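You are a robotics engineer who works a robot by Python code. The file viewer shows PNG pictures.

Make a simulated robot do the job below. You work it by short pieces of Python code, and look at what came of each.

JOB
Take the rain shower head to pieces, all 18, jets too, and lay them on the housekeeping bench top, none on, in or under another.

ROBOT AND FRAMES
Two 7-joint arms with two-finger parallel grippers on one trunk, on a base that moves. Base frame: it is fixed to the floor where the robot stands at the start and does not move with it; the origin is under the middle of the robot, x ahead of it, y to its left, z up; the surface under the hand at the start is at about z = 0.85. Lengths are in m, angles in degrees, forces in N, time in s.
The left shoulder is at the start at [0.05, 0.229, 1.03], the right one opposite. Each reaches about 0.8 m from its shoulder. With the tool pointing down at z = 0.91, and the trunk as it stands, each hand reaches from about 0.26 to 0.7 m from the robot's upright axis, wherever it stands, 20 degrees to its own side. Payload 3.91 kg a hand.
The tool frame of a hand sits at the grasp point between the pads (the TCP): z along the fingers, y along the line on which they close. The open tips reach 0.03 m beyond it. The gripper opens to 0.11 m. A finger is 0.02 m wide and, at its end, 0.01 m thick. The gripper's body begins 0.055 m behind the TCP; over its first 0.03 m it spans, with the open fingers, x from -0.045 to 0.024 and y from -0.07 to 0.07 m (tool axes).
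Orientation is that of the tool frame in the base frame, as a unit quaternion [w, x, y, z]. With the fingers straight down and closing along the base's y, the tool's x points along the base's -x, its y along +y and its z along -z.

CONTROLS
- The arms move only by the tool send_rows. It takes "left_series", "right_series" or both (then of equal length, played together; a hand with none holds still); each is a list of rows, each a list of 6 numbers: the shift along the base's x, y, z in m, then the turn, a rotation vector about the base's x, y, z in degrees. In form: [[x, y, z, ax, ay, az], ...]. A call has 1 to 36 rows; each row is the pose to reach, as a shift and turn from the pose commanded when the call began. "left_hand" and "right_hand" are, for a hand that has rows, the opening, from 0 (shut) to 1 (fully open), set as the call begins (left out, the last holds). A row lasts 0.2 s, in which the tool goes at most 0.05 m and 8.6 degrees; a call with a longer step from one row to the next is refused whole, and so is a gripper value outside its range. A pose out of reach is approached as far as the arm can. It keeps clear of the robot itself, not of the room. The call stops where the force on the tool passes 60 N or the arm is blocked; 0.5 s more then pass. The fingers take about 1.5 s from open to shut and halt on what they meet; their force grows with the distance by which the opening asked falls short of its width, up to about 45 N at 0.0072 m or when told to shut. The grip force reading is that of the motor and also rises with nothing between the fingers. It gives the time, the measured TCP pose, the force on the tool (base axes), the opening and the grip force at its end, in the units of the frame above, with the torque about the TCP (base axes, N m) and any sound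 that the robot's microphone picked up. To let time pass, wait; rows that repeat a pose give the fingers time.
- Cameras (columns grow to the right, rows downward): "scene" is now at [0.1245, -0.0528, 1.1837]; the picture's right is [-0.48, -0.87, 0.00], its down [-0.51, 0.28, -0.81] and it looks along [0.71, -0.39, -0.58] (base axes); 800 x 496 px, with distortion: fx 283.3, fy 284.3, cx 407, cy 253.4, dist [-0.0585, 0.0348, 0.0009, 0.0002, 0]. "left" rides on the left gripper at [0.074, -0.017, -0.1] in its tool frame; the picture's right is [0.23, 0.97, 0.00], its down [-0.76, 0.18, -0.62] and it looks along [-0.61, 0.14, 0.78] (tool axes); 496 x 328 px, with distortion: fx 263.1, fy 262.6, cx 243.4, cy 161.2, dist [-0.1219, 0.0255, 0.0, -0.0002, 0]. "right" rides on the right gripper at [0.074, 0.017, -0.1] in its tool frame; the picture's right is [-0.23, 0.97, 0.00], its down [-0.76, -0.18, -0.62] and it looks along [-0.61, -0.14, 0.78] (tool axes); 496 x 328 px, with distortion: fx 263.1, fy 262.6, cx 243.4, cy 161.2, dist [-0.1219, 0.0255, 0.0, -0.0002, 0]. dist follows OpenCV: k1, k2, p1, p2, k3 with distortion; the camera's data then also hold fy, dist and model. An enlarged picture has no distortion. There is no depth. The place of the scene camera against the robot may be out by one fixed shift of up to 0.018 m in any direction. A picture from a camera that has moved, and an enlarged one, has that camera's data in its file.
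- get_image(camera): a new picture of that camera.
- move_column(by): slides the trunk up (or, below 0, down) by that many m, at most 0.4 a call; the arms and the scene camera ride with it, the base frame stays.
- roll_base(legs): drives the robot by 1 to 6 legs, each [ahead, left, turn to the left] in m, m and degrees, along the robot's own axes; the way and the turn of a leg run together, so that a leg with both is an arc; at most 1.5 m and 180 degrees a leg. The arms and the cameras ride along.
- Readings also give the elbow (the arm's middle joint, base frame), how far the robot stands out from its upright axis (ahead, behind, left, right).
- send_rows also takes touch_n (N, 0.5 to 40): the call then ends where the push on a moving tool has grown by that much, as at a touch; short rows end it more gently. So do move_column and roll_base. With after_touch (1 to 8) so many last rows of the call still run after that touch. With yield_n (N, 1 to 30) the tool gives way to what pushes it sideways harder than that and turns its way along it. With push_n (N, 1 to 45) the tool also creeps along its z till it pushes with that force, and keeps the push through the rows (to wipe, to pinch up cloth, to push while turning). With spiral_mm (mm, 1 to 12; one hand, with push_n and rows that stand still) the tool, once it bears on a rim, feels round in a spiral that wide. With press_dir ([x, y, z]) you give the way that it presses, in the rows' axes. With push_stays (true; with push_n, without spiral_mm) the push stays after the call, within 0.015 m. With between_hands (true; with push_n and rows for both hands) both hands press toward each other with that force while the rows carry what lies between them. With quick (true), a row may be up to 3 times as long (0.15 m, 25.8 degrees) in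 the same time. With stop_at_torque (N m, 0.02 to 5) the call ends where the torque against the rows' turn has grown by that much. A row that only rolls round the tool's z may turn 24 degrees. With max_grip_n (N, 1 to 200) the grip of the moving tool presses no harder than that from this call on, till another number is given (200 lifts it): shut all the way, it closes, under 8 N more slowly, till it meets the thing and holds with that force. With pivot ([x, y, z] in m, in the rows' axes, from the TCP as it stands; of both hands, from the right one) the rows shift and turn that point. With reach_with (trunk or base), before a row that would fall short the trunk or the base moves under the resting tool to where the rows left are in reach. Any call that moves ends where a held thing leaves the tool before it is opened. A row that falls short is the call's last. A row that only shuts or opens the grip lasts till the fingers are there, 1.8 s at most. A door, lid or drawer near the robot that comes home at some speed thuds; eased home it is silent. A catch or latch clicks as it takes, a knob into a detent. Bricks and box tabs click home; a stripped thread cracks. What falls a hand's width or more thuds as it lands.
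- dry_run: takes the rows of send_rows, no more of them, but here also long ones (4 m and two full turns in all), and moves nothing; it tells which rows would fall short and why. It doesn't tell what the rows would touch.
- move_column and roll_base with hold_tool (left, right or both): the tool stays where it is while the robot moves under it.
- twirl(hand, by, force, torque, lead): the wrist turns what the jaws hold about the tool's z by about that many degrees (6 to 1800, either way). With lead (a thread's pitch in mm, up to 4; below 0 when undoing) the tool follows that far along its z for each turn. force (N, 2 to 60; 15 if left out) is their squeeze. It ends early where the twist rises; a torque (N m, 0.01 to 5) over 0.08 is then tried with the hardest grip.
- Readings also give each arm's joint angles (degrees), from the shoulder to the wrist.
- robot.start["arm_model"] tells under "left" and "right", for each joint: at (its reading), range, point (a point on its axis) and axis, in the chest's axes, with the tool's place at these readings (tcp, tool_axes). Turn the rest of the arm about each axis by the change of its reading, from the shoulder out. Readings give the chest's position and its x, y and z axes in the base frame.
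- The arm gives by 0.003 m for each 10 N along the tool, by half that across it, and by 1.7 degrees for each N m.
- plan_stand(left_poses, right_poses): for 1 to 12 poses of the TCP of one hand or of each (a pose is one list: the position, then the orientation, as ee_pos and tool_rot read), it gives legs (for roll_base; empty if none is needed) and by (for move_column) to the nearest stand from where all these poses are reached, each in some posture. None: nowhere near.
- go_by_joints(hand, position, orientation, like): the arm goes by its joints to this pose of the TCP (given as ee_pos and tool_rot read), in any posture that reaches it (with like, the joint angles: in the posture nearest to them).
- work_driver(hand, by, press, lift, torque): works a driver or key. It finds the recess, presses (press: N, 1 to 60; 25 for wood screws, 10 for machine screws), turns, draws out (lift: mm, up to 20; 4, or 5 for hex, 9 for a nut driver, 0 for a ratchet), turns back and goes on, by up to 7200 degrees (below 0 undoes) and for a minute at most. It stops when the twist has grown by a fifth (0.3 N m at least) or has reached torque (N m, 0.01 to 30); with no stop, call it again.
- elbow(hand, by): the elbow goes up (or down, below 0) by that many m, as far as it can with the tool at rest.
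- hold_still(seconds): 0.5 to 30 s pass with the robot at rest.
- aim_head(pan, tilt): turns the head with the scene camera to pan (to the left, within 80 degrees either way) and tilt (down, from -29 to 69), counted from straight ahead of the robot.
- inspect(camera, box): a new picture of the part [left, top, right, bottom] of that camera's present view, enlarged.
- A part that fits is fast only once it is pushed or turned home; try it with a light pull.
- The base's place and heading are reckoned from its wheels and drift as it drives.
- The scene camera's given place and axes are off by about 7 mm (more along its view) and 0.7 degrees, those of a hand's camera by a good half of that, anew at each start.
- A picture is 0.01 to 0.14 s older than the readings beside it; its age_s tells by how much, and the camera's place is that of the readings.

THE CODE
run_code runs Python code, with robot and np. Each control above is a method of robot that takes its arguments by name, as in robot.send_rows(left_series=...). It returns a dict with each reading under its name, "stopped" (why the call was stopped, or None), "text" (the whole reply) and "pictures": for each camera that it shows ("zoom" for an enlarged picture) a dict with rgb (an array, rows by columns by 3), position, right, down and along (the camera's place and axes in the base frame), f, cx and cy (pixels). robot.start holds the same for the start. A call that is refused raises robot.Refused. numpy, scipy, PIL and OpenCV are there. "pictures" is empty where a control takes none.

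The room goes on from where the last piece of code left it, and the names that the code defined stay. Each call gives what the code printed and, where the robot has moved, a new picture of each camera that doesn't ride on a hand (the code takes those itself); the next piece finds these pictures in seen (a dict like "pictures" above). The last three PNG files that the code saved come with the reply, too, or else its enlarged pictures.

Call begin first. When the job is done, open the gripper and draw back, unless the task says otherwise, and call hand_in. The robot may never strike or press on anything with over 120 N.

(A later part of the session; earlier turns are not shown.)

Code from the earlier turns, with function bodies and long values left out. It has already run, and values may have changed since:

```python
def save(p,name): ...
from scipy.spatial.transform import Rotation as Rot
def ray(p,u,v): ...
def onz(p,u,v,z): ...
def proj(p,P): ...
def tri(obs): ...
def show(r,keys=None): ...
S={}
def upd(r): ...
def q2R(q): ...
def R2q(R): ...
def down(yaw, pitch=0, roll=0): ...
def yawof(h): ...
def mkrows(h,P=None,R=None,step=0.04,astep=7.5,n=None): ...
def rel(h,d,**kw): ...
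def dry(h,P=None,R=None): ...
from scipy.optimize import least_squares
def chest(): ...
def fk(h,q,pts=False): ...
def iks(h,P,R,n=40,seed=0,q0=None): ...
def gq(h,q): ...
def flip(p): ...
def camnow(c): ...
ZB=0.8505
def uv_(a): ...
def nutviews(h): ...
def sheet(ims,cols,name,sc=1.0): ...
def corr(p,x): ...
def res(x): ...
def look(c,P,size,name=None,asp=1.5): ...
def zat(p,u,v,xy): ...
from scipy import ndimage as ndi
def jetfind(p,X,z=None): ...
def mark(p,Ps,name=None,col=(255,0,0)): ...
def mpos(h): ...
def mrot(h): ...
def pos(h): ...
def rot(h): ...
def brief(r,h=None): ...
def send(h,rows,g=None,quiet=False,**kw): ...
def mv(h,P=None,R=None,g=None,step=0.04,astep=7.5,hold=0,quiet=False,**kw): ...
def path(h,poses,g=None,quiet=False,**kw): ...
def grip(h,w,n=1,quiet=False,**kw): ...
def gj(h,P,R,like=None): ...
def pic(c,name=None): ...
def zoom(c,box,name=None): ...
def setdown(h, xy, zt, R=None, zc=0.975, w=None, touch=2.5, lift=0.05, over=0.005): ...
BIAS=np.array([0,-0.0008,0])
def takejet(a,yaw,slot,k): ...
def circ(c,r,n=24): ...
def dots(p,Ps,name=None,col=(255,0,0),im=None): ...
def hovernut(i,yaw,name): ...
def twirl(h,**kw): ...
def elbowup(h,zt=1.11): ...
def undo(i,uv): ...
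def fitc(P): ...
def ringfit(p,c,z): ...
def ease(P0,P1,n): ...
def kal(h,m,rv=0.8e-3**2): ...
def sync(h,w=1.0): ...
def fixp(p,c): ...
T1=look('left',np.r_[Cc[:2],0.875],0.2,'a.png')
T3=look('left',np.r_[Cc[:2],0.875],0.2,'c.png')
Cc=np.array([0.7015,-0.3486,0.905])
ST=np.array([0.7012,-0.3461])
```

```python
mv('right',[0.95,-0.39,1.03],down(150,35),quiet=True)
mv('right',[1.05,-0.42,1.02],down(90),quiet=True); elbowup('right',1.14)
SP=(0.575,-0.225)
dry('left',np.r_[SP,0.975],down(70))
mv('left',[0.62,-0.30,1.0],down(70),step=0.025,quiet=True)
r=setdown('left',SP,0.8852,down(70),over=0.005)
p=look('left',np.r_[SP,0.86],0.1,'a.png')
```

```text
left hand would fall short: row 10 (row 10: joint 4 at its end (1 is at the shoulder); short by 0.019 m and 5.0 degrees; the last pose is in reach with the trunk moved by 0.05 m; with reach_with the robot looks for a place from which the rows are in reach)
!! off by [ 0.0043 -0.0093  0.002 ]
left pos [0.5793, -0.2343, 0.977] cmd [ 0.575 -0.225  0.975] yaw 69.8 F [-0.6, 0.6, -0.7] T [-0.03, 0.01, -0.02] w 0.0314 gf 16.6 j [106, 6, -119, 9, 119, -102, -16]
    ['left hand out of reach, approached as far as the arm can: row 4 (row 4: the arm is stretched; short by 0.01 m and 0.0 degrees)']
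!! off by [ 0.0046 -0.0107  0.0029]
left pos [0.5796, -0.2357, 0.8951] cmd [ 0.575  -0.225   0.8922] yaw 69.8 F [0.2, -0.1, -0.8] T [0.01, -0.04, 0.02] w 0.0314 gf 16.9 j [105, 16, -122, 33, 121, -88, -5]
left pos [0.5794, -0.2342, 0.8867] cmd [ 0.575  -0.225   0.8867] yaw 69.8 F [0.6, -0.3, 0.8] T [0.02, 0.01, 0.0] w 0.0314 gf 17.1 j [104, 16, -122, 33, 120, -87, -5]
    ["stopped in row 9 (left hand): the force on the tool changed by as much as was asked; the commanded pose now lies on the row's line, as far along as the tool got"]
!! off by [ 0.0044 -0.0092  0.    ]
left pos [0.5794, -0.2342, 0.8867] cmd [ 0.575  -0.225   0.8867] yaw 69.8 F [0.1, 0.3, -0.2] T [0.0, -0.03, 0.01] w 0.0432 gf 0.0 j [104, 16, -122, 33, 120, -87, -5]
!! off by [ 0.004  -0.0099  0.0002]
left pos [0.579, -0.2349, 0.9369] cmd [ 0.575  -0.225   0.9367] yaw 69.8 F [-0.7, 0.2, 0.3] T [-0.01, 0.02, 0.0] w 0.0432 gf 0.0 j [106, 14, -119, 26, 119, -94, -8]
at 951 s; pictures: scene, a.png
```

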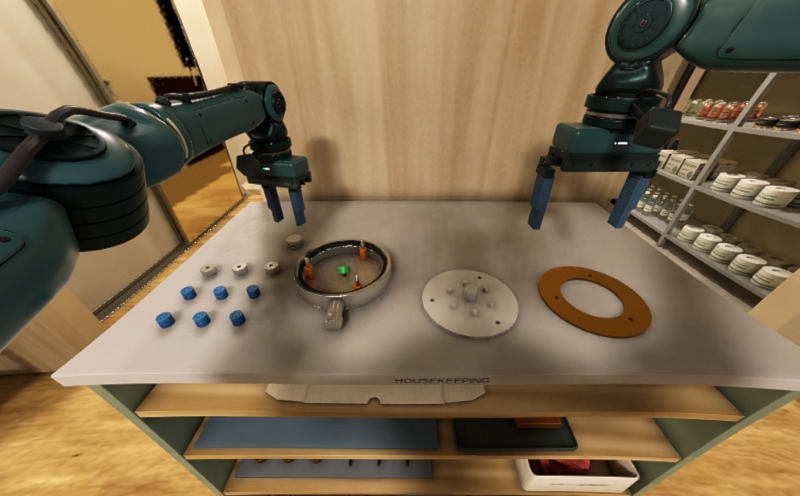

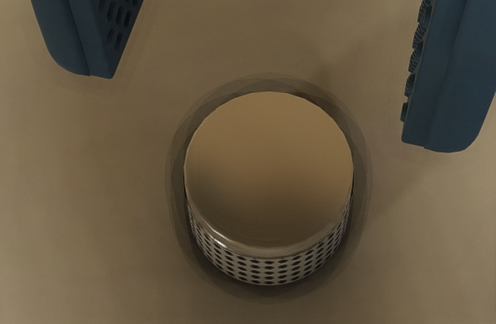

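```python
sync('left')
_send=send
def send(h,rows,g=None,quiet=False,**kw):
    r=_send(h,rows,g,quiet,**kw)
    if 'out of reach' in r['text']: sync(h); print('resynced')
    return r
mv('left',[0.60,-0.28,0.965],down(70),quiet=True)
mv('left',np.r_[Cc[:2],0.945],down(90),g=0.04/0.11,hold=3,quiet=True)
G1=look('left',np.r_[Cc[:2],0.875],0.06,'a.png')
mv('left',np.r_[Cc[:2],0.945],down(0),hold=3,quiet=True)
G2=look('left',np.r_[Cc[:2],0.875],0.06,'b.png')
mv('left',np.r_[Cc[:2],0.945],down(-80),hold=3,quiet=True)
G3=look('left',np.r_[Cc[:2],0.875],0.06,'c.png')
```

```text
at 960 s; pictures: scene, a.png, b.png, c.png
```

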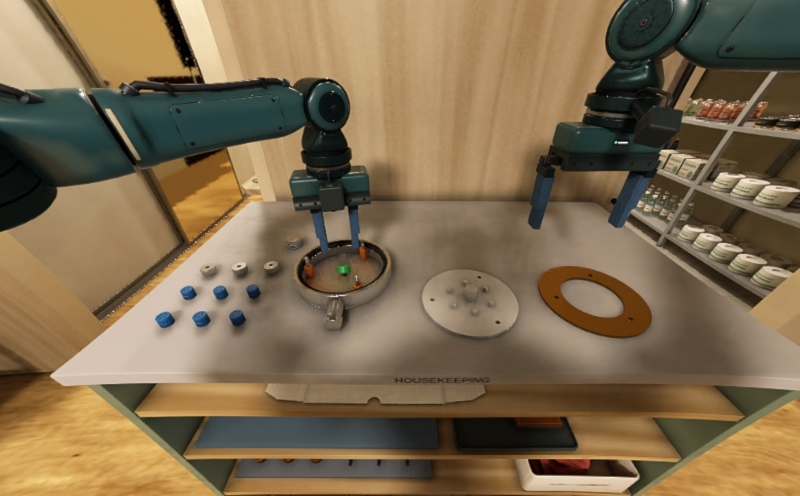

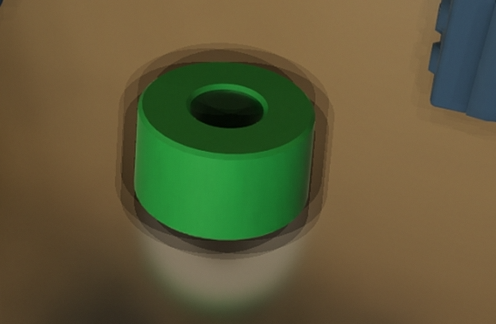

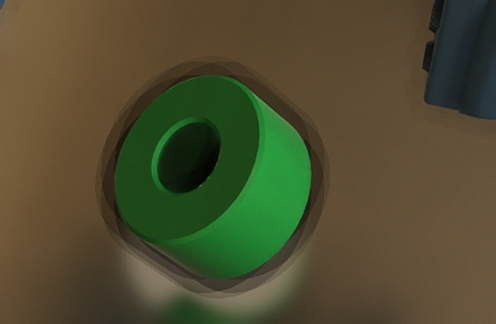

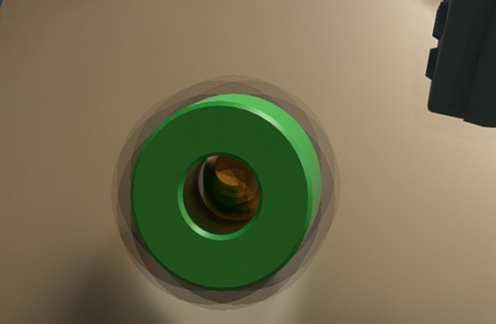

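```python
top,e=tri([(G1,228,106),(G2,186,155),(G3,220,196)]); print(top,e)
dirs=np.array([uv_(a) for a in range(0,360,15)])
def supp(p):
    im=p['rgb'].astype(float); m=(im[...,1]>1.4*im[...,0]+5)&(im[...,1]>1.3*im[...,2]); m=ndi.binary_opening(m,iterations=3); m=ndi.binary_fill_holes(m)
    lab,n=ndi.label(m); k=np.argmax([(lab==i).sum() for i in range(1,n+1)])+1; v,u=np.nonzero(lab==k)
    return (np.c_[u,v]@dirs.T).max(0)
SS=[supp(p) for p in (G1,G2,G3)]
def cyl(x):
    R=Rot.from_rotvec([x[3],x[4],0]); c=np.array([[np.cos(t),np.sin(t),0] for t in np.linspace(0,2*np.pi,72)])*x[5]
    return x[:3]+R.apply(np.r_[c+[0,0,x[6]/2],c-[0,0,x[6]/2]])
def res(x): return np.concatenate([(proj(p,cyl(x))@dirs.T).max(0)-s for p,s in zip((G1,G2,G3),SS)])
s=least_squares(res,np.r_[top-[0,0.003,0.005],-0.5,0,0.011,0.011],x_scale=[.001]*3+[.05,.05,.001,.001]); print(s.x,np.degrees(s.x[3:5]),np.abs(s.fun).mean())
GC=s.x[:3]; GR=Rot.from_rotvec([s.x[3],s.x[4],0]); GA=GR.apply([0,0,1]); print(GA)
```

```text
[ 0.6999 -0.3428  0.8757] [0.0009, 0.0003, 0.0011]
[ 0.7002 -0.346   0.8708 -0.5416 -0.0341  0.0109  0.0114] [-31.0309  -1.9565] 4.415001176672187
[-0.0325  0.5154  0.8563]
at 960 s; pictures: none, as the robot has not moved
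```

```python
mv('left',np.r_[Cc[:2],0.955],down(0),quiet=True)
mv('left',np.r_[Cc[:2],0.955],down(90),quiet=True)
GC=np.array([0.7005,-0.346,0.8712])
Rg=down(92,-20); zt=Rg.apply([0,0,1])
Tg=GC+zt*0.0035-zt*0.03
dry('left',Tg-zt*0.03,Rg); dry('left',Tg,Rg)
mv('left',Tg-zt*0.025,Rg,g=0.034/0.11,hold=4)
p=look('left',GC,0.08); dots(p,cyl(np.r_[GC-Rg.apply(BIAS),s.x[3:]])[::4],'a.png')
```

```text
every row is in reach
every row is in reach
left pos [0.7006, -0.3291, 0.9205] cmd [ 0.7001 -0.3286  0.9199] yaw 92.4 F [0.1, 0.0, -0.2] T [0.01, -0.01, 0.01] w 0.0338 gf 0.1 j [108, 10, -120, 44, 133, -102, 34]
at 967 s; pictures: scene, a.png
```

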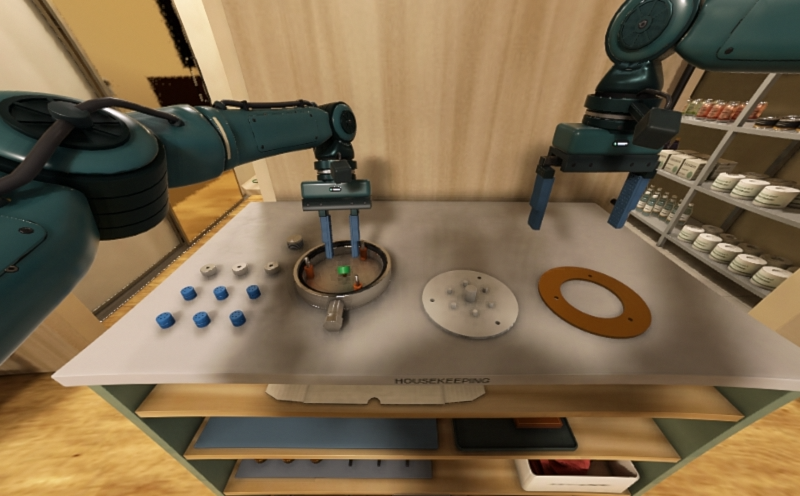

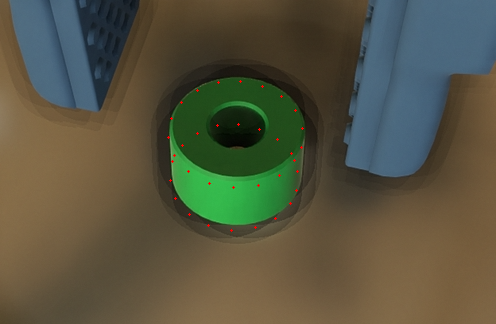

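```python
Tg=Tg+[0.0003,0.0005,0.0]
r=mv('left',Tg,Rg,step=0.003,touch_n=3)
if not r['stopped']:
    grip('left',0.0,n=4,max_grip_n=12)
    p=look('left',GC,0.08,'a.png')
    r=rel('left',-zt*0.015,step=0.001,touch_n=6,hold=2)
    p=look('left',GC-zt*0.01,0.08,'b.png')
    z=look('scene',np.r_[ST,0.875]+[0.012,-0.015,0],0.1,'c.png')
```

```text
left pos [0.7003, -0.3364, 0.8959] cmd [ 0.7004 -0.3364  0.896 ] yaw 92.3 F [0.1, 0.8, -0.7] T [0.01, -0.01, -0.03] w 0.0338 gf 0.0 j [107, 12, -120, 49, 132, -99, 36]
left pos [0.7, -0.3363, 0.8961] cmd [ 0.7003 -0.3364  0.8961] yaw 92.2 F [0.6, 0.1, -0.1] T [0.02, 0.01, 0.01] w 0.0208 gf 10.4 j [107, 12, -120, 49, 132, -99, 36]
left pos [0.6999, -0.331, 0.9092] cmd [ 0.7004 -0.3309  0.91  ] yaw 92.2 F [0.6, 0.5, 0.8] T [0.01, 0.01, 0.01] w 0.0208 gf 10.3 j [109, 10, -122, 46, 134, -100, 34]
at 974 s; pictures: scene, a.png, b.png, c.png
```

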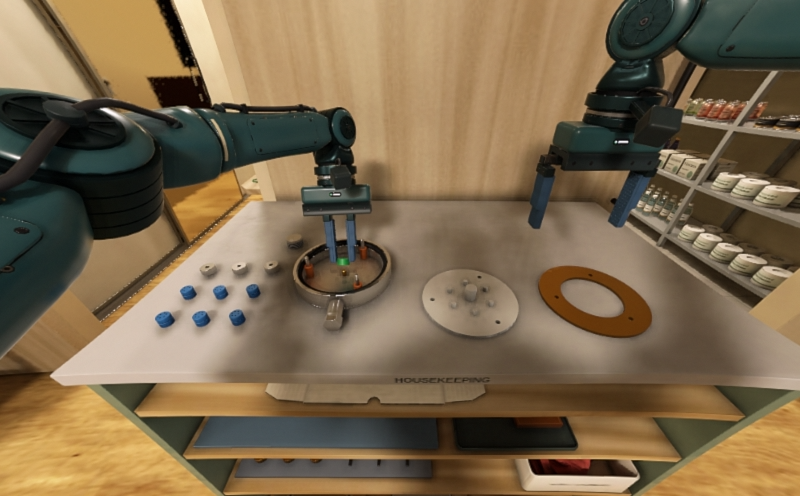

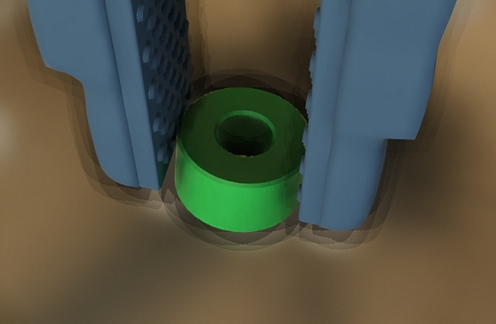

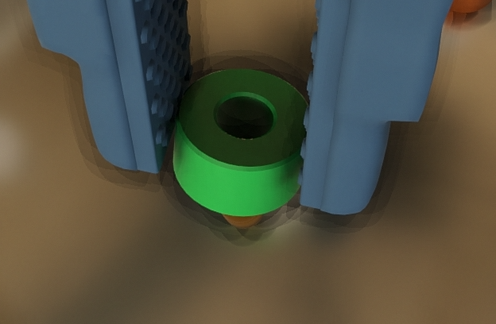

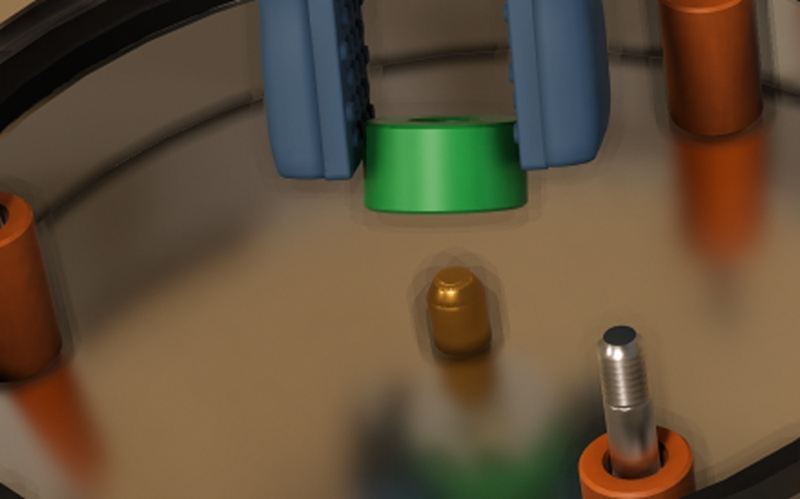

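```python
rel('left',[0,-0.005,0.05],step=0.012,quiet=True)
Rp=down(92,11); zt2=Rp.apply([0,0,1])
GP=np.array([0.835,-0.295,ZB+0.0057])
Tp=GP-zt2*0.0265
print(Tp)
mv('left',[0.72,-0.35,0.965],Rp,step=0.02,astep=5,quiet=True)
r=setdown('left',Tp[:2],Tp[2]+0.001,Rp,zc=0.96,over=0.005)
p=look('left',GP,0.1,'a.png')
```

```text
[ 0.8352 -0.3001  0.8822]
left pos [0.8359, -0.2998, 0.886] cmd [ 0.835 -0.3    0.886] yaw 92.1 F [0.2, 0.8, 0.0] T [0.0, -0.01, 0.0] w 0.0208 gf 10.1 j [111, -2, -122, 56, 117, -72, 55]
    ["stopped in row 5 (left hand): the force on the tool changed by as much as was asked; the commanded pose now lies on the row's line, as far along as the tool got"]
at 984 s; pictures: scene, a.png
```

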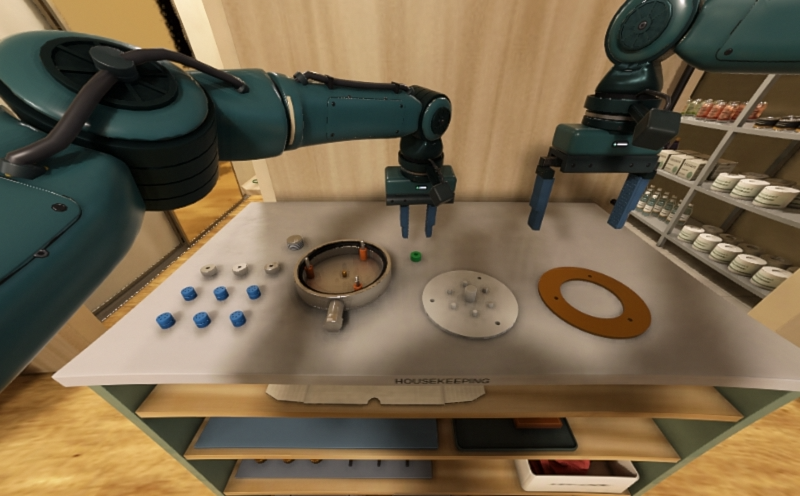

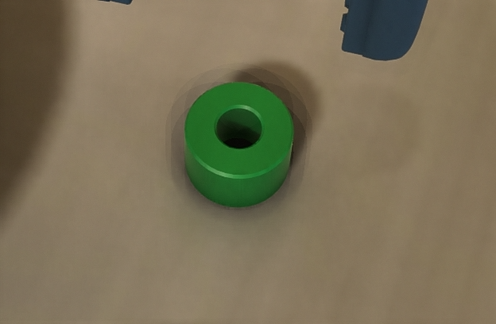

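```python
for p_,uvs in ((T1,[(28,200),(50,200),(73,200),(420,200),(442,200),(464,200)]),(T3,[(22,200),(44,200),(66,200),(415,200),(437,200),(458,200)])):
    print([round(float(np.linalg.norm(onz(p_,*uv,z)[:2]-Cc[:2])),4) for uv,z in zip(uvs,(0.885,0.885,0.879,0.879,0.885,0.885))])
SLV={60:np.array([0.7329,-0.2947]),180:np.array([0.6387,-0.3487]),-60:np.array([0.7325,-0.4028])}
def hoversl(a,yaw,name):
    h='left'; G=SLV[a]-0.0062*uv_(a)
    if pos(h)[2]<0.955: mv(h,np.r_[pos(h)[:2],0.955],quiet=True)
    mv(h,np.r_[G,0.955],down(yaw),g=0.021/0.11,quiet=True,max_grip_n=200)
    mv(h,np.r_[G,0.936],down(yaw),step=0.01,hold=4)
    p=look(h,np.r_[SLV[a],0.885],0.07); b=-down(yaw).apply(BIAS)
    dots(p,circ(np.r_[SLV[a],0.880]+b,0.007)+circ(np.r_[SLV[a],0.899]+b,0.002,8)+circ(np.r_[Cc[:2],0.879]+b,0.072,120),name); return p
p=hoversl(60,60,'a.png')
```

```text
[0.0852, 0.0772, 0.0706, 0.0714, 0.0776, 0.0855]
[0.0851, 0.0772, 0.071, 0.0708, 0.077, 0.0846]
left pos [0.7296, -0.2999, 0.9367] cmd [ 0.7297 -0.3     0.9362] yaw 59.7 F [0.4, 0.3, -0.1] T [-0.01, -0.02, -0.03] w 0.021 gf 0.1 j [112, 12, -115, 56, 119, -87, 11]
at 987 s; pictures: scene, a.png
```

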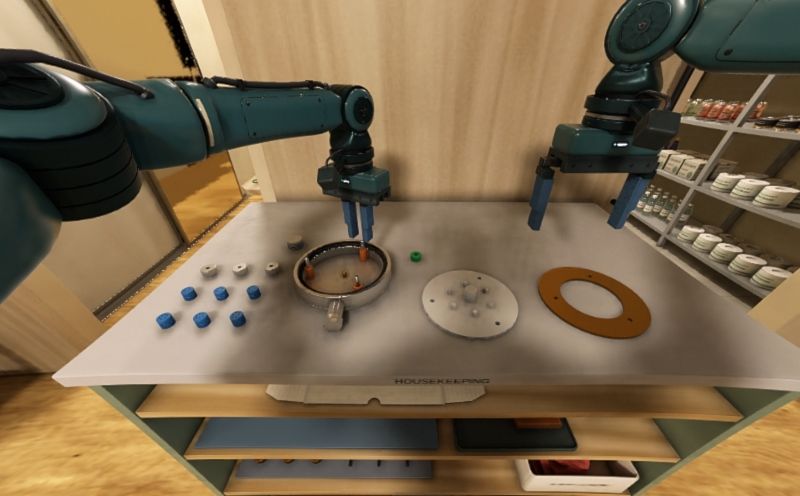

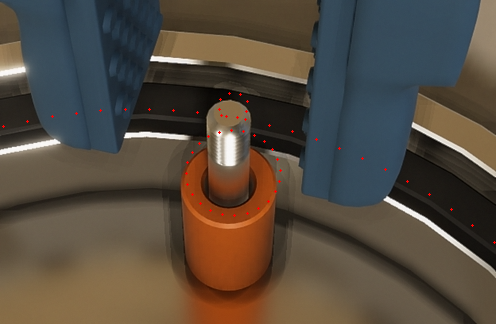

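```python
def takesl(a,uv,slot,yaw2):
    h='left'
    X=onz(p,*uv,0.8797)+rot(h).apply(BIAS); print(X[:2]-SLV[a]); G=X[:2]-0.0066*uv_(a)
    mv(h,np.r_[G,0.934],g=0.0175/0.11,hold=3,quiet=True)
    grip(h,0.0197,n=3,quiet=True); print(S[h+'_width'])
    r=mv(h,np.r_[G,0.8995],step=0.003,touch_n=3)
    if r['stopped']: return False
    r=grip(h,0.0,n=3,max_grip_n=15)
    look(h,np.r_[SLV[a],0.88],0.07,'b.png')
    if not 0.011<r[h+'_width']<0.0155: return False
    r=rel(h,[0,0,0.047],step=0.002,touch_n=5,hold=1)
    look(h,pos(h)-[0,0,0.03],0.07,'c.png')
    if r['stopped']: return False
    r=setdown(h,slot,0.8995-0.0075,down(yaw2),zc=0.965,over=0.005,touch=2.0,w=0.026)
    return not r['stopped'] and S[h+'_width']>0.02
print(takesl(60,(228,187),(0.445,-0.27),87))
```

```text
[-0.0014 -0.0021]
0.02
left pos [0.7288, -0.3034, 0.8994] cmd [ 0.7284 -0.3028  0.8995] yaw 59.7 F [-1.1, -0.1, -0.1] T [0.02, -0.02, -0.01] w 0.02 gf 0.0 j [110, 13, -116, 59, 118, -82, 12]
left pos [0.7283, -0.3035, 0.8995] cmd [ 0.7284 -0.3028  0.8995] yaw 59.7 F [-2.7, -0.1, -0.2] T [-0.03, 0.02, 0.06] w 0.0125 gf 14.7 j [110, 13, -116, 59, 118, -83, 12]
left pos [0.7293, -0.3016, 0.9471] cmd [ 0.7287 -0.3024  0.9467] yaw 59.6 F [0.9, -0.5, 0.1] T [-0.01, 0.03, -0.01] w 0.0125 gf 15.0 j [113, 12, -114, 55, 119, -89, 11]
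left pos [0.4453, -0.2702, 0.8926] cmd [ 0.445  -0.2701  0.8926] yaw 87.2 F [0.6, 0.2, -0.6] T [-0.01, 0.02, -0.03] w 0.0125 gf 14.9 j [108, 36, -121, 46, 114, -86, 5]
    ["stopped in row 8 (left hand): the force on the tool changed by as much as was asked; the commanded pose now lies on the row's line, as far along as the tool got"]
True
at 1007 s; pictures: scene, b.png, c.png
```

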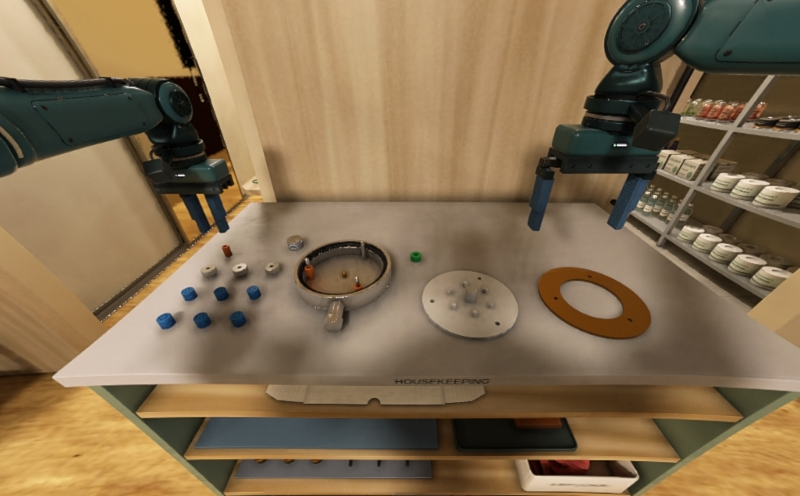

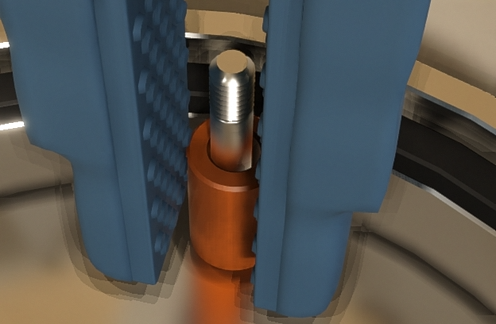

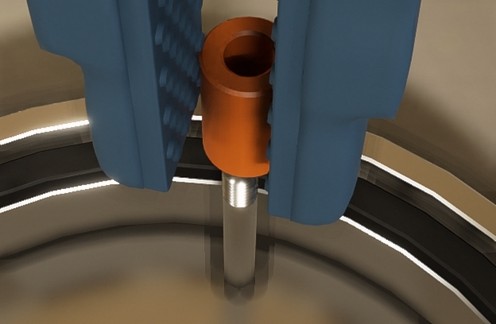

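```python
mv('left',[0.50,-0.30,0.96],down(100),quiet=True)
p=hoversl(180,180,'a.png')
```

```text
left pos [0.6444, -0.349, 0.935] cmd [ 0.6447 -0.3488  0.9357] yaw 179.8 F [1.0, 0.9, -0.3] T [0.01, -0.03, 0.01] w 0.0214 gf 0.0 j [123, 28, -124, 80, 121, -80, 132]
at 1012 s; pictures: scene, a.png
```

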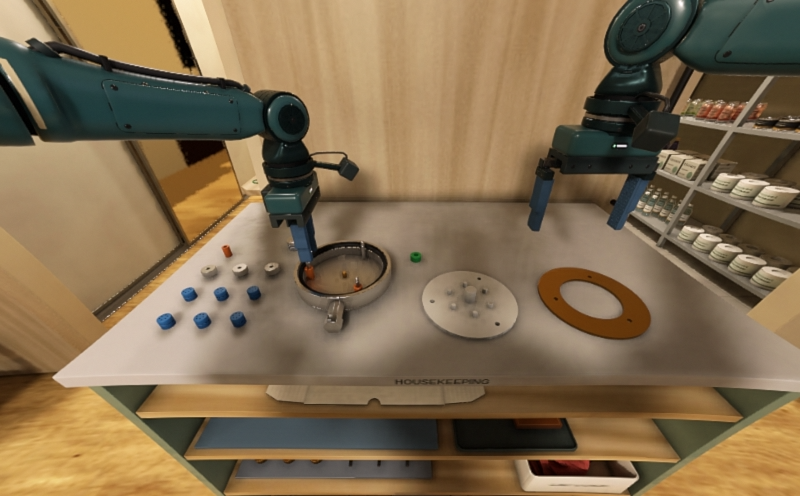

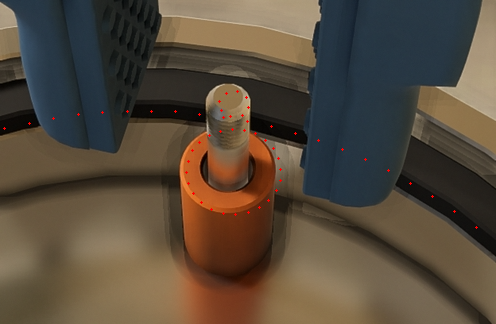

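```python
ok=takesl(180,(227,172),(0.51,-0.265),87); print(ok)
if ok:
    mv('left',[0.62,-0.33,0.96],down(20),quiet=True)
    p=hoversl(-60,-60,'a.png')
```

```text
[ 0.0004 -0.0009]
0.0195
left pos [0.6447, -0.3484, 0.9009] cmd [ 0.6454 -0.3492  0.8999] yaw 179.8 F [-0.1, 0.0, 0.3] T [0.01, 0.0, 0.02] w 0.0195 gf 0.1 j [118, 30, -123, 82, 117, -78, 134]
left pos [0.6445, -0.3484, 0.9007] cmd [ 0.6451 -0.349   0.9002] yaw 179.8 F [-0.5, 0.8, 0.2] T [0.0, -0.02, -0.02] w 0.0135 gf 13.1 j [118, 30, -123, 82, 117, -78, 134]
left pos [0.6458, -0.3511, 0.9469] cmd [ 0.6453 -0.3491  0.9472] yaw 179.8 F [1.3, -0.1, -0.1] T [0.0, 0.01, 0.01] w 0.0135 gf 13.4 j [122, 29, -120, 79, 119, -84, 133]
left pos [0.5105, -0.2646, 0.8951] cmd [ 0.51   -0.2652  0.8951] yaw 87.2 F [-0.4, 0.4, 0.7] T [0.03, 0.01, -0.02] w 0.0127 gf 13.2 j [106, 32, -114, 50, 110, -88, 14]
    ["stopped in row 7 (left hand): the force on the tool changed by as much as was asked; the commanded pose now lies on the row's line, as far along as the tool got"]
True
left pos [0.7295, -0.397, 0.9354] cmd [ 0.7294 -0.3973  0.9358] yaw -60.0 F [-0.8, 0.1, 0.0] T [-0.01, 0.02, 0.0] w 0.0209 gf 0.1 j [108, 26, -97, 87, 106, -92, -87]
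at 1038 s; pictures: scene, b.png, c.png, a.png
```

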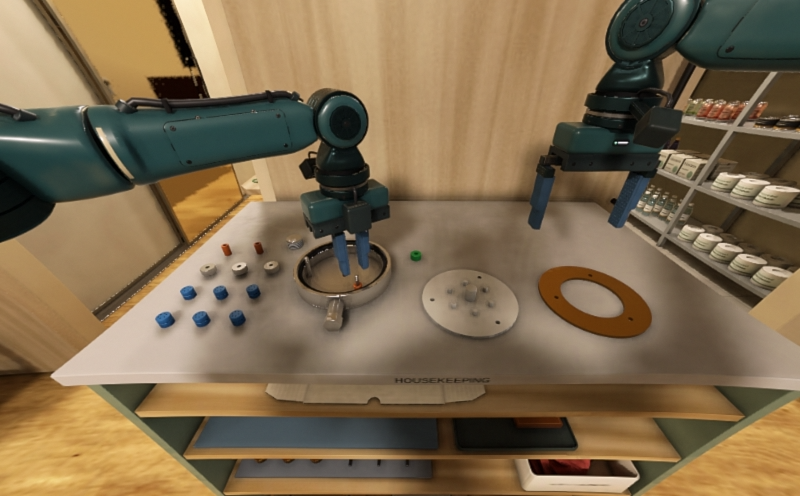

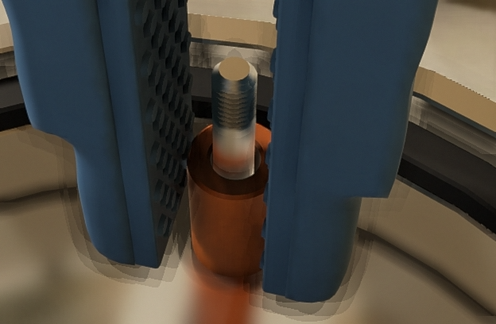

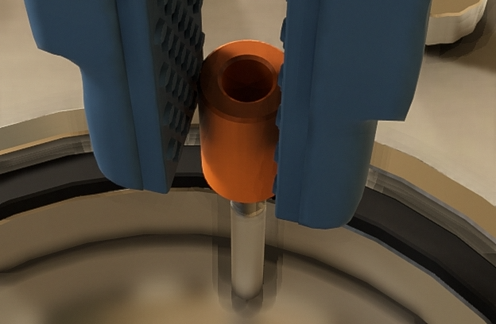

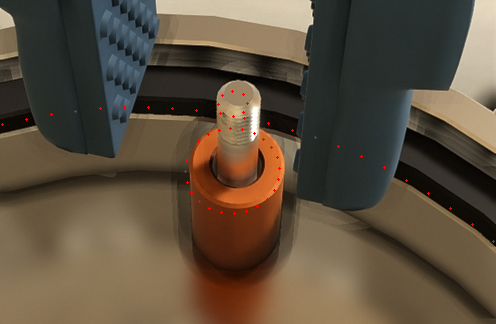

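```python
ok=takesl(-60,(237,167),(0.612,-0.452),20); print(ok)
if ok:
    mv('left',[0.66,-0.40,0.965],down(20),g=1.0,quiet=True,max_grip_n=200)
    mv('left',np.r_[Cc[:2]+[0.035,0.005],0.935],down(10,15),hold=4)
    K1=look('left',np.r_[Cc[:2]+0.074*uv_(5),0.879],0.04,'a.png')
    K2=look('left',np.r_[Cc[:2]+0.05*uv_(5),0.879],0.16,'b.png')
    z=look('scene',np.r_[Cc[:2],0.875]+[0.012,-0.015,0],0.22,'c.png')
```

```text
[-0.0002 -0.0009]
0.0197
left pos [0.7294, -0.3994, 0.8991] cmd [ 0.7291 -0.3984  0.8994] yaw -60.0 F [-0.3, 0.2, -0.1] T [0.0, 0.02, -0.01] w 0.0197 gf 0.0 j [105, 27, -98, 90, 103, -89, -86]
left pos [0.7293, -0.3993, 0.899] cmd [ 0.7292 -0.3987  0.8993] yaw -60.0 F [-0.2, -0.8, 0.9] T [0.0, -0.04, -0.01] w 0.0129 gf 12.7 j [105, 27, -98, 90, 103, -89, -86]
left pos [0.7295, -0.3975, 0.9464] cmd [ 0.7292 -0.3983  0.9464] yaw -60.0 F [-0.7, 0.2, -0.4] T [0.0, -0.02, 0.0] w 0.0128 gf 12.1 j [109, 26, -96, 87, 106, -94, -87]
left pos [0.6133, -0.4524, 0.8939] cmd [ 0.6118 -0.4522  0.8939] yaw 19.9 F [0.2, -0.5, 1.0] T [-0.02, 0.03, 0.02] w 0.0128 gf 11.6 j [112, 50, -106, 110, 104, -86, -10]
    ["stopped in row 7 (left hand): the force on the tool changed by as much as was asked; the commanded pose now lies on the row's line, as far along as the tool got"]
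True
left pos [0.7386, -0.3448, 0.936] cmd [ 0.7372 -0.344   0.9353] yaw 9.9 F [-0.2, 0.7, 0.4] T [0.0, 0.01, -0.01] w 0.1099 gf 0.1 j [106, 28, -97, 79, 110, -80, -28]
at 1061 s; pictures: scene, a.png, b.png, c.png
```

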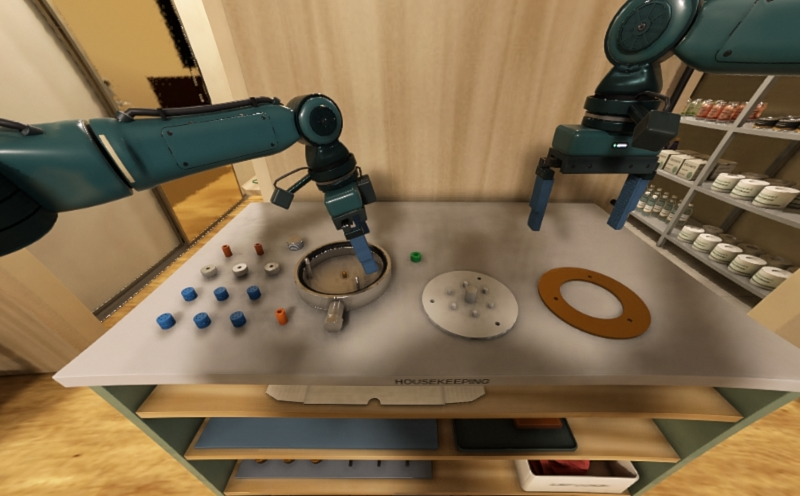

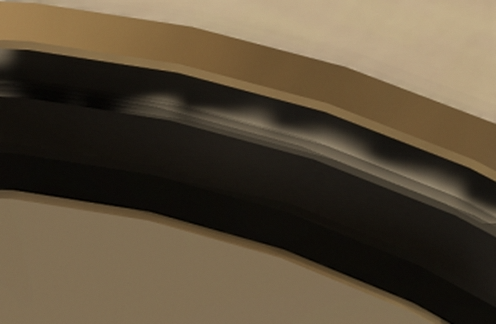

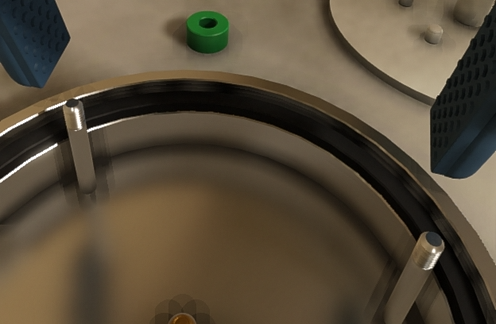

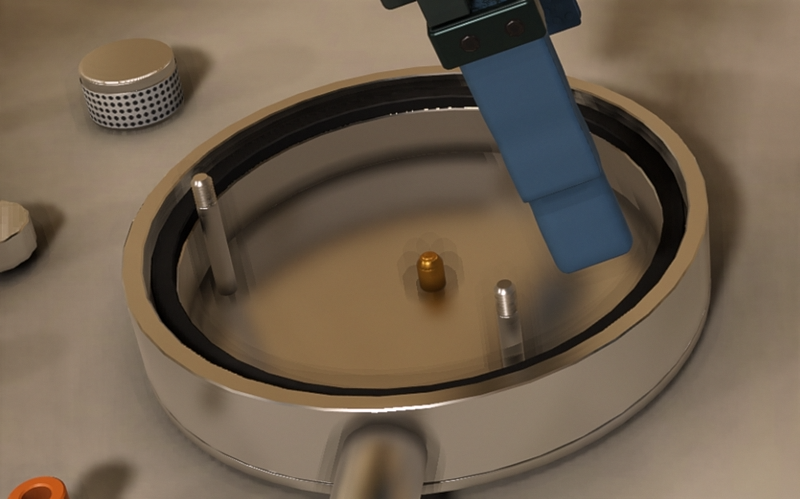

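```python
mv('left',np.r_[Cc[:2]+[0.04,0.0],0.95],down(50,5),g=0.04/0.11,quiet=True)
G=Cc[:2]+[0.0455,0]
mv('left',np.r_[G,0.95],down(90),quiet=True)
mv('left',np.r_[G,0.921],down(90),step=0.008,hold=4,quiet=True)
p=look('left',np.r_[Cc[:2]+[0.073,0],0.88],0.06); b=-rot('left').apply(BIAS)
dots(p,circ(np.r_[Cc[:2],0.880]+b,0.071,180)+circ(np.r_[Cc[:2],0.885]+b,0.080,180),'a.png')
r=mv('left',np.r_[G,0.906],down(90),step=0.0007,touch_n=2)
print(fk('left',S['left_joint angles'])[0])
K3=look('left',np.r_[Cc[:2]+[0.073,-0.005],0.88],0.06,'b.png')
z=look('scene',np.r_[Cc[:2]+[0.06,0],0.88]+[0.012,-0.015,0],0.1,'c.png')
```

```text
left pos [0.7466, -0.3468, 0.9074] cmd [ 0.7471 -0.3486  0.9074] yaw 90.0 F [-0.5, -0.3, 0.8] T [-0.03, 0.0, -0.03] w 0.0404 gf 0.1 j [110, 18, -109, 73, 112, -84, 54]
    ["stopped in row 21 (left hand): the force on the tool changed by as much as was asked; the commanded pose now lies on the row's line, as far along as the tool got"]
[ 0.7465 -0.3484  0.9081]
at 1070 s; pictures: scene, a.png, b.png, c.png
```

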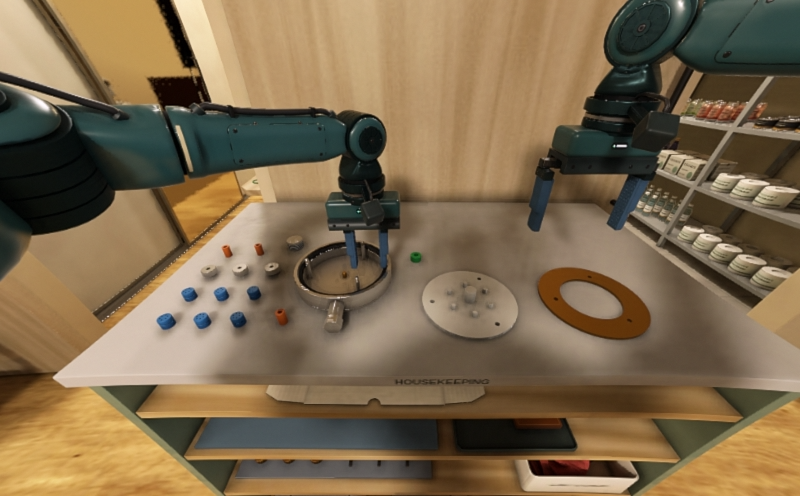

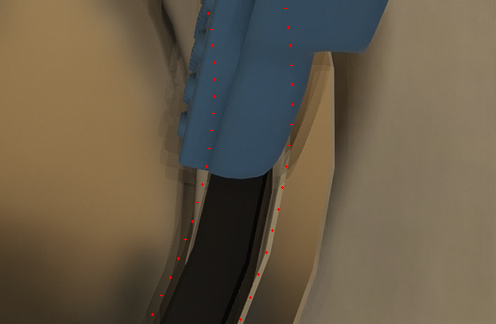

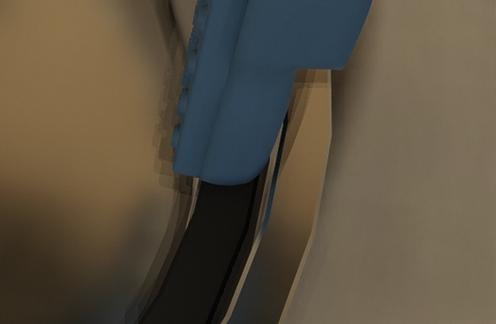

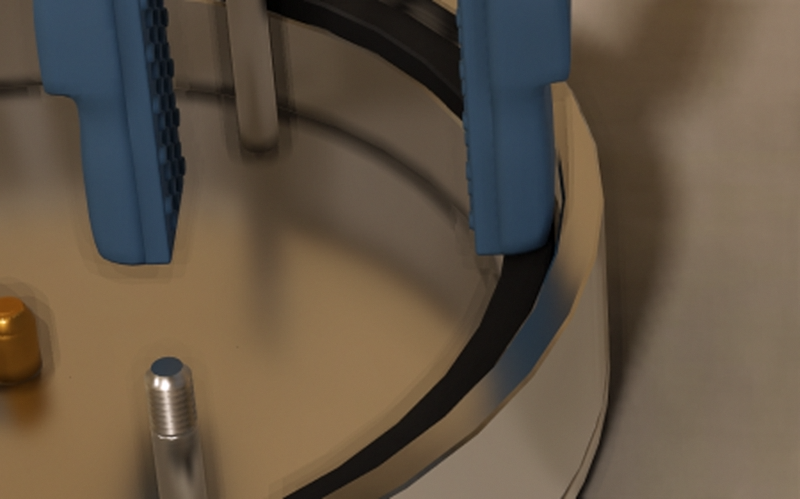

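```python
box=[322,238,366,262]
z0=zoom('scene',box)
r=rel('left',[0,0,-0.0008],hold=2)
r=rel('left',[-0.0012,-0.005,0],step=0.001,hold=2)
z1=zoom('scene',box)
K4=look('left',np.r_[Cc[:2]+[0.073,-0.01],0.88],0.06,'b.png')
sheet([z0,z1],1,'a.png')
rel('left',[0,0,0.012],step=0.003,quiet=True)
```

```text
left pos [0.7466, -0.3469, 0.9074] cmd [ 0.7473 -0.3478  0.9071] yaw 90.0 F [-0.7, -0.8, 1.9] T [-0.03, 0.01, -0.01] w 0.0405 gf 0.1 j [110, 18, -109, 73, 112, -84, 54]
left pos [0.7448, -0.3531, 0.9085] cmd [ 0.7461 -0.3528  0.9071] yaw 90.2 F [-0.1, 2.1, 3.0] T [0.06, -0.08, 0.1] w 0.0403 gf 0.1 j [110, 19, -109, 75, 112, -84, 55]
at 1074 s; pictures: scene, b.png, a.png
```

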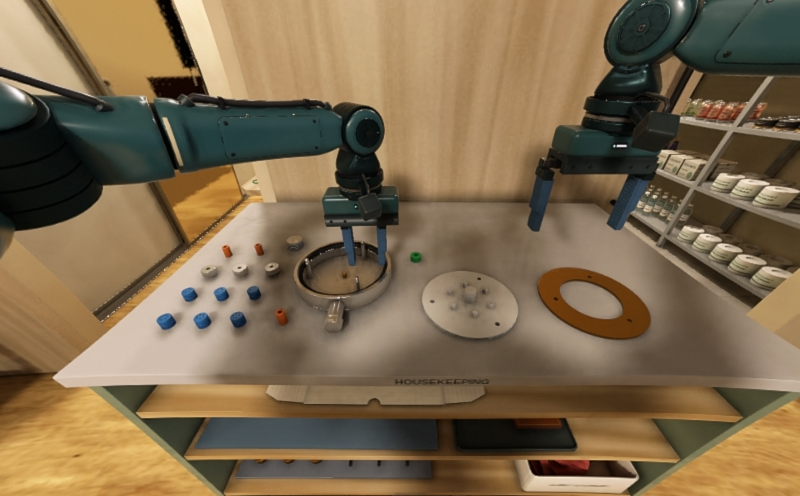

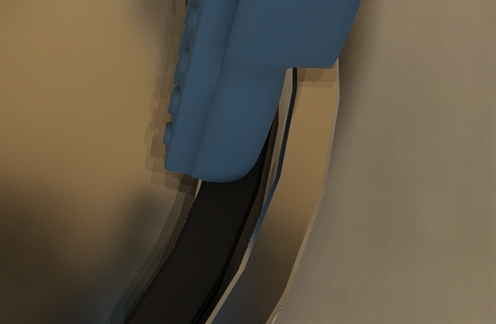

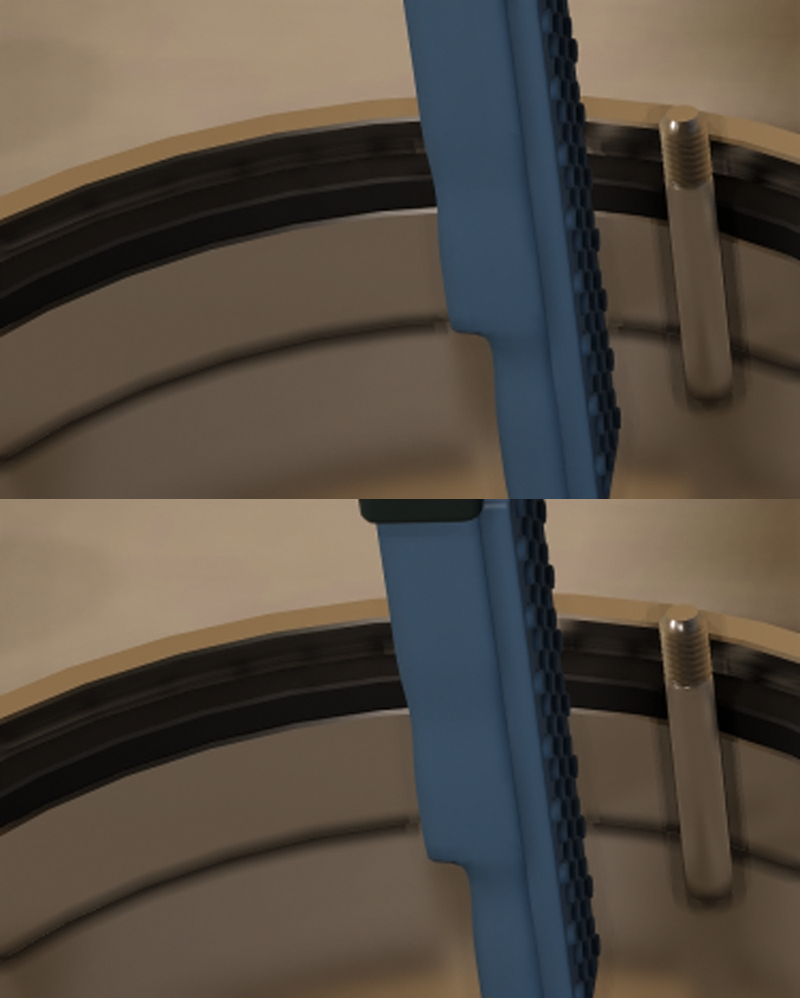

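```python
mv('left',np.r_[pos('left')[:2],0.945],quiet=True)
G=Cc[:2]+0.0265*uv_(60)
mv('left',np.r_[G,0.945],down(60),g=0.095/0.11,hold=6,quiet=True)
mv('left',np.r_[G,0.92],down(60),step=0.008,hold=2,quiet=True)
pic('left')
r=mv('left',np.r_[G,0.9045],down(60),step=0.002,touch_n=2.5)
print(fk('left',S['left_joint angles'])[0])
if not r['stopped']:
    r=grip('left',0.11,n=5)
K5=look('left',np.r_[G,0.876],0.17,'a.png')
z=look('scene',np.r_[Cc[:2],0.875]+[0.012,-0.015,0],0.2,'b.png')
```

```text
left pos [0.7142, -0.326, 0.9044] cmd [ 0.7146 -0.3257  0.9045] yaw 60.0 F [-1.0, 0.5, 0.7] T [-0.02, -0.01, -0.03] w 0.0953 gf 0.1 j [108, 20, -107, 69, 109, -86, 18]
[ 0.7138 -0.3257  0.9055]
left pos [0.7141, -0.3259, 0.9045] cmd [ 0.7145 -0.3258  0.9045] yaw 60.0 F [-0.2, 0.7, 0.5] T [0.0, -0.03, -0.01] w 0.1066 gf 0.0 j [108, 20, -107, 69, 109, -86, 18]
at 1082 s; pictures: scene, a.png, b.png
```

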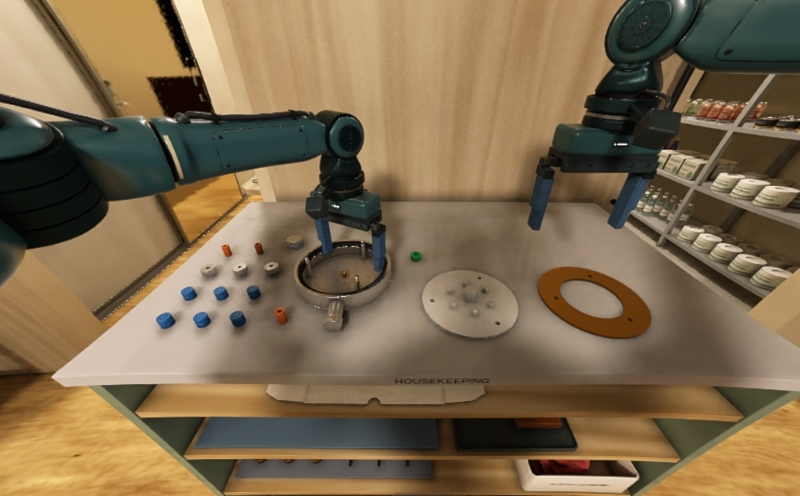

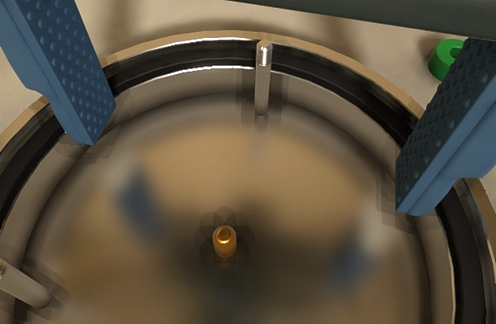

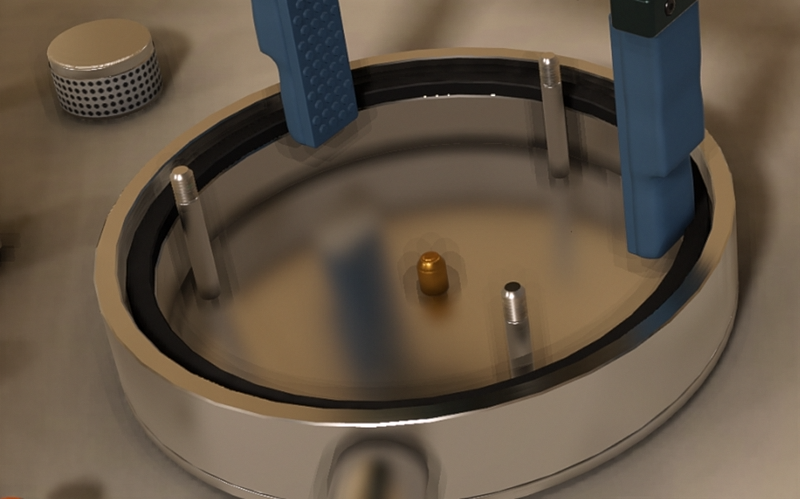

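```python
r=rel('left',[0,0,0.005],step=0.0005,touch_n=3,hold=2)
K5=look('left',np.r_[G,0.876],0.17,'a.png')
z=look('scene',np.r_[Cc[:2],0.875]+[0.012,-0.015,0],0.2,'b.png')
```

```text
left pos [0.7129, -0.3261, 0.9094] cmd [ 0.7143 -0.3257  0.9095] yaw 60.0 F [-0.2, -0.3, 0.1] T [0.03, 0.01, 0.0] w 0.1067 gf 0.1 j [108, 20, -106, 69, 109, -87, 18]
at 1085 s; pictures: scene, a.png, b.png
```

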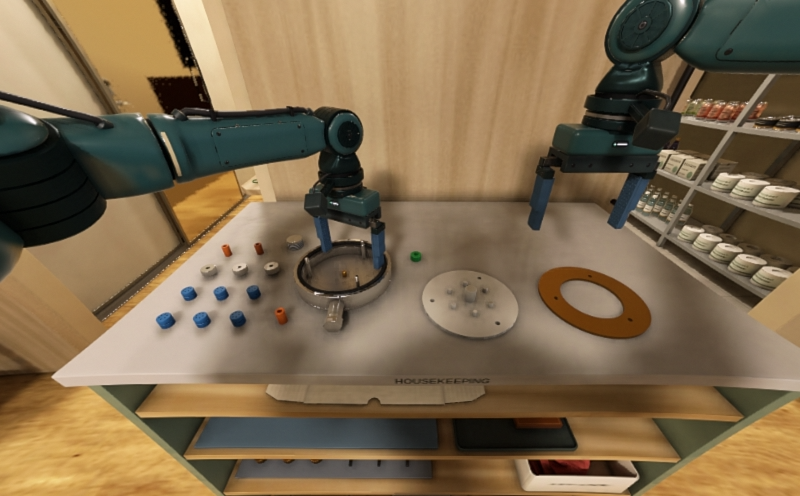

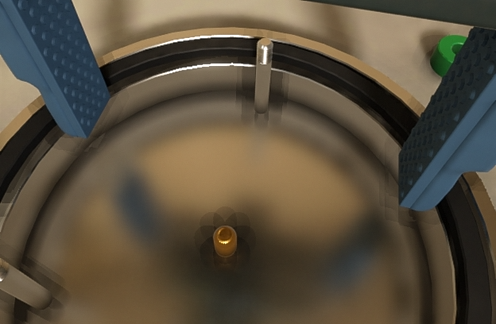

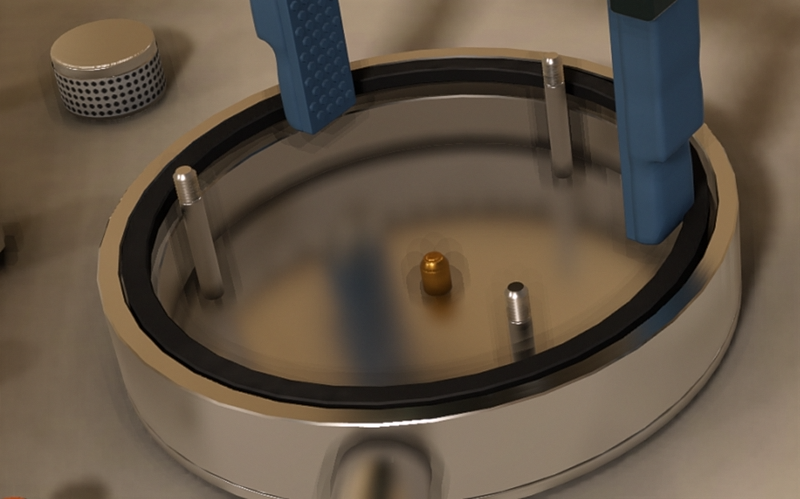

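```python
KP=np.array([0.9148,-0.4198]); PC=np.array([1.015,-0.252])
dry('right',np.r_[PC,0.905],down(90))
mv('right',np.r_[KP,0.98],down(90),g=0.034/0.11,quiet=True)
mv('right',np.r_[KP,0.92],down(90),step=0.015,hold=4)
p=look('right',np.r_[KP,0.87],0.1)
dots(p,circ(np.r_[KP,0.879],0.009),'a.png')
z=look('scene',np.r_[Cc[:2],0.875]+[0.012,-0.015,0],0.2,'b.png')
```

```text
every row is in reach
right pos [0.9131, -0.4203, 0.9203] cmd [ 0.9143 -0.42    0.9201] yaw 90.0 F [-0.1, 0.3, 0.2] T [0.0, -0.01, 0.05] w 0.0336 gf 0.1 j [115, 25, -109, 92, 113, -82, 59]
at 1088 s; pictures: scene, a.png, b.png
```

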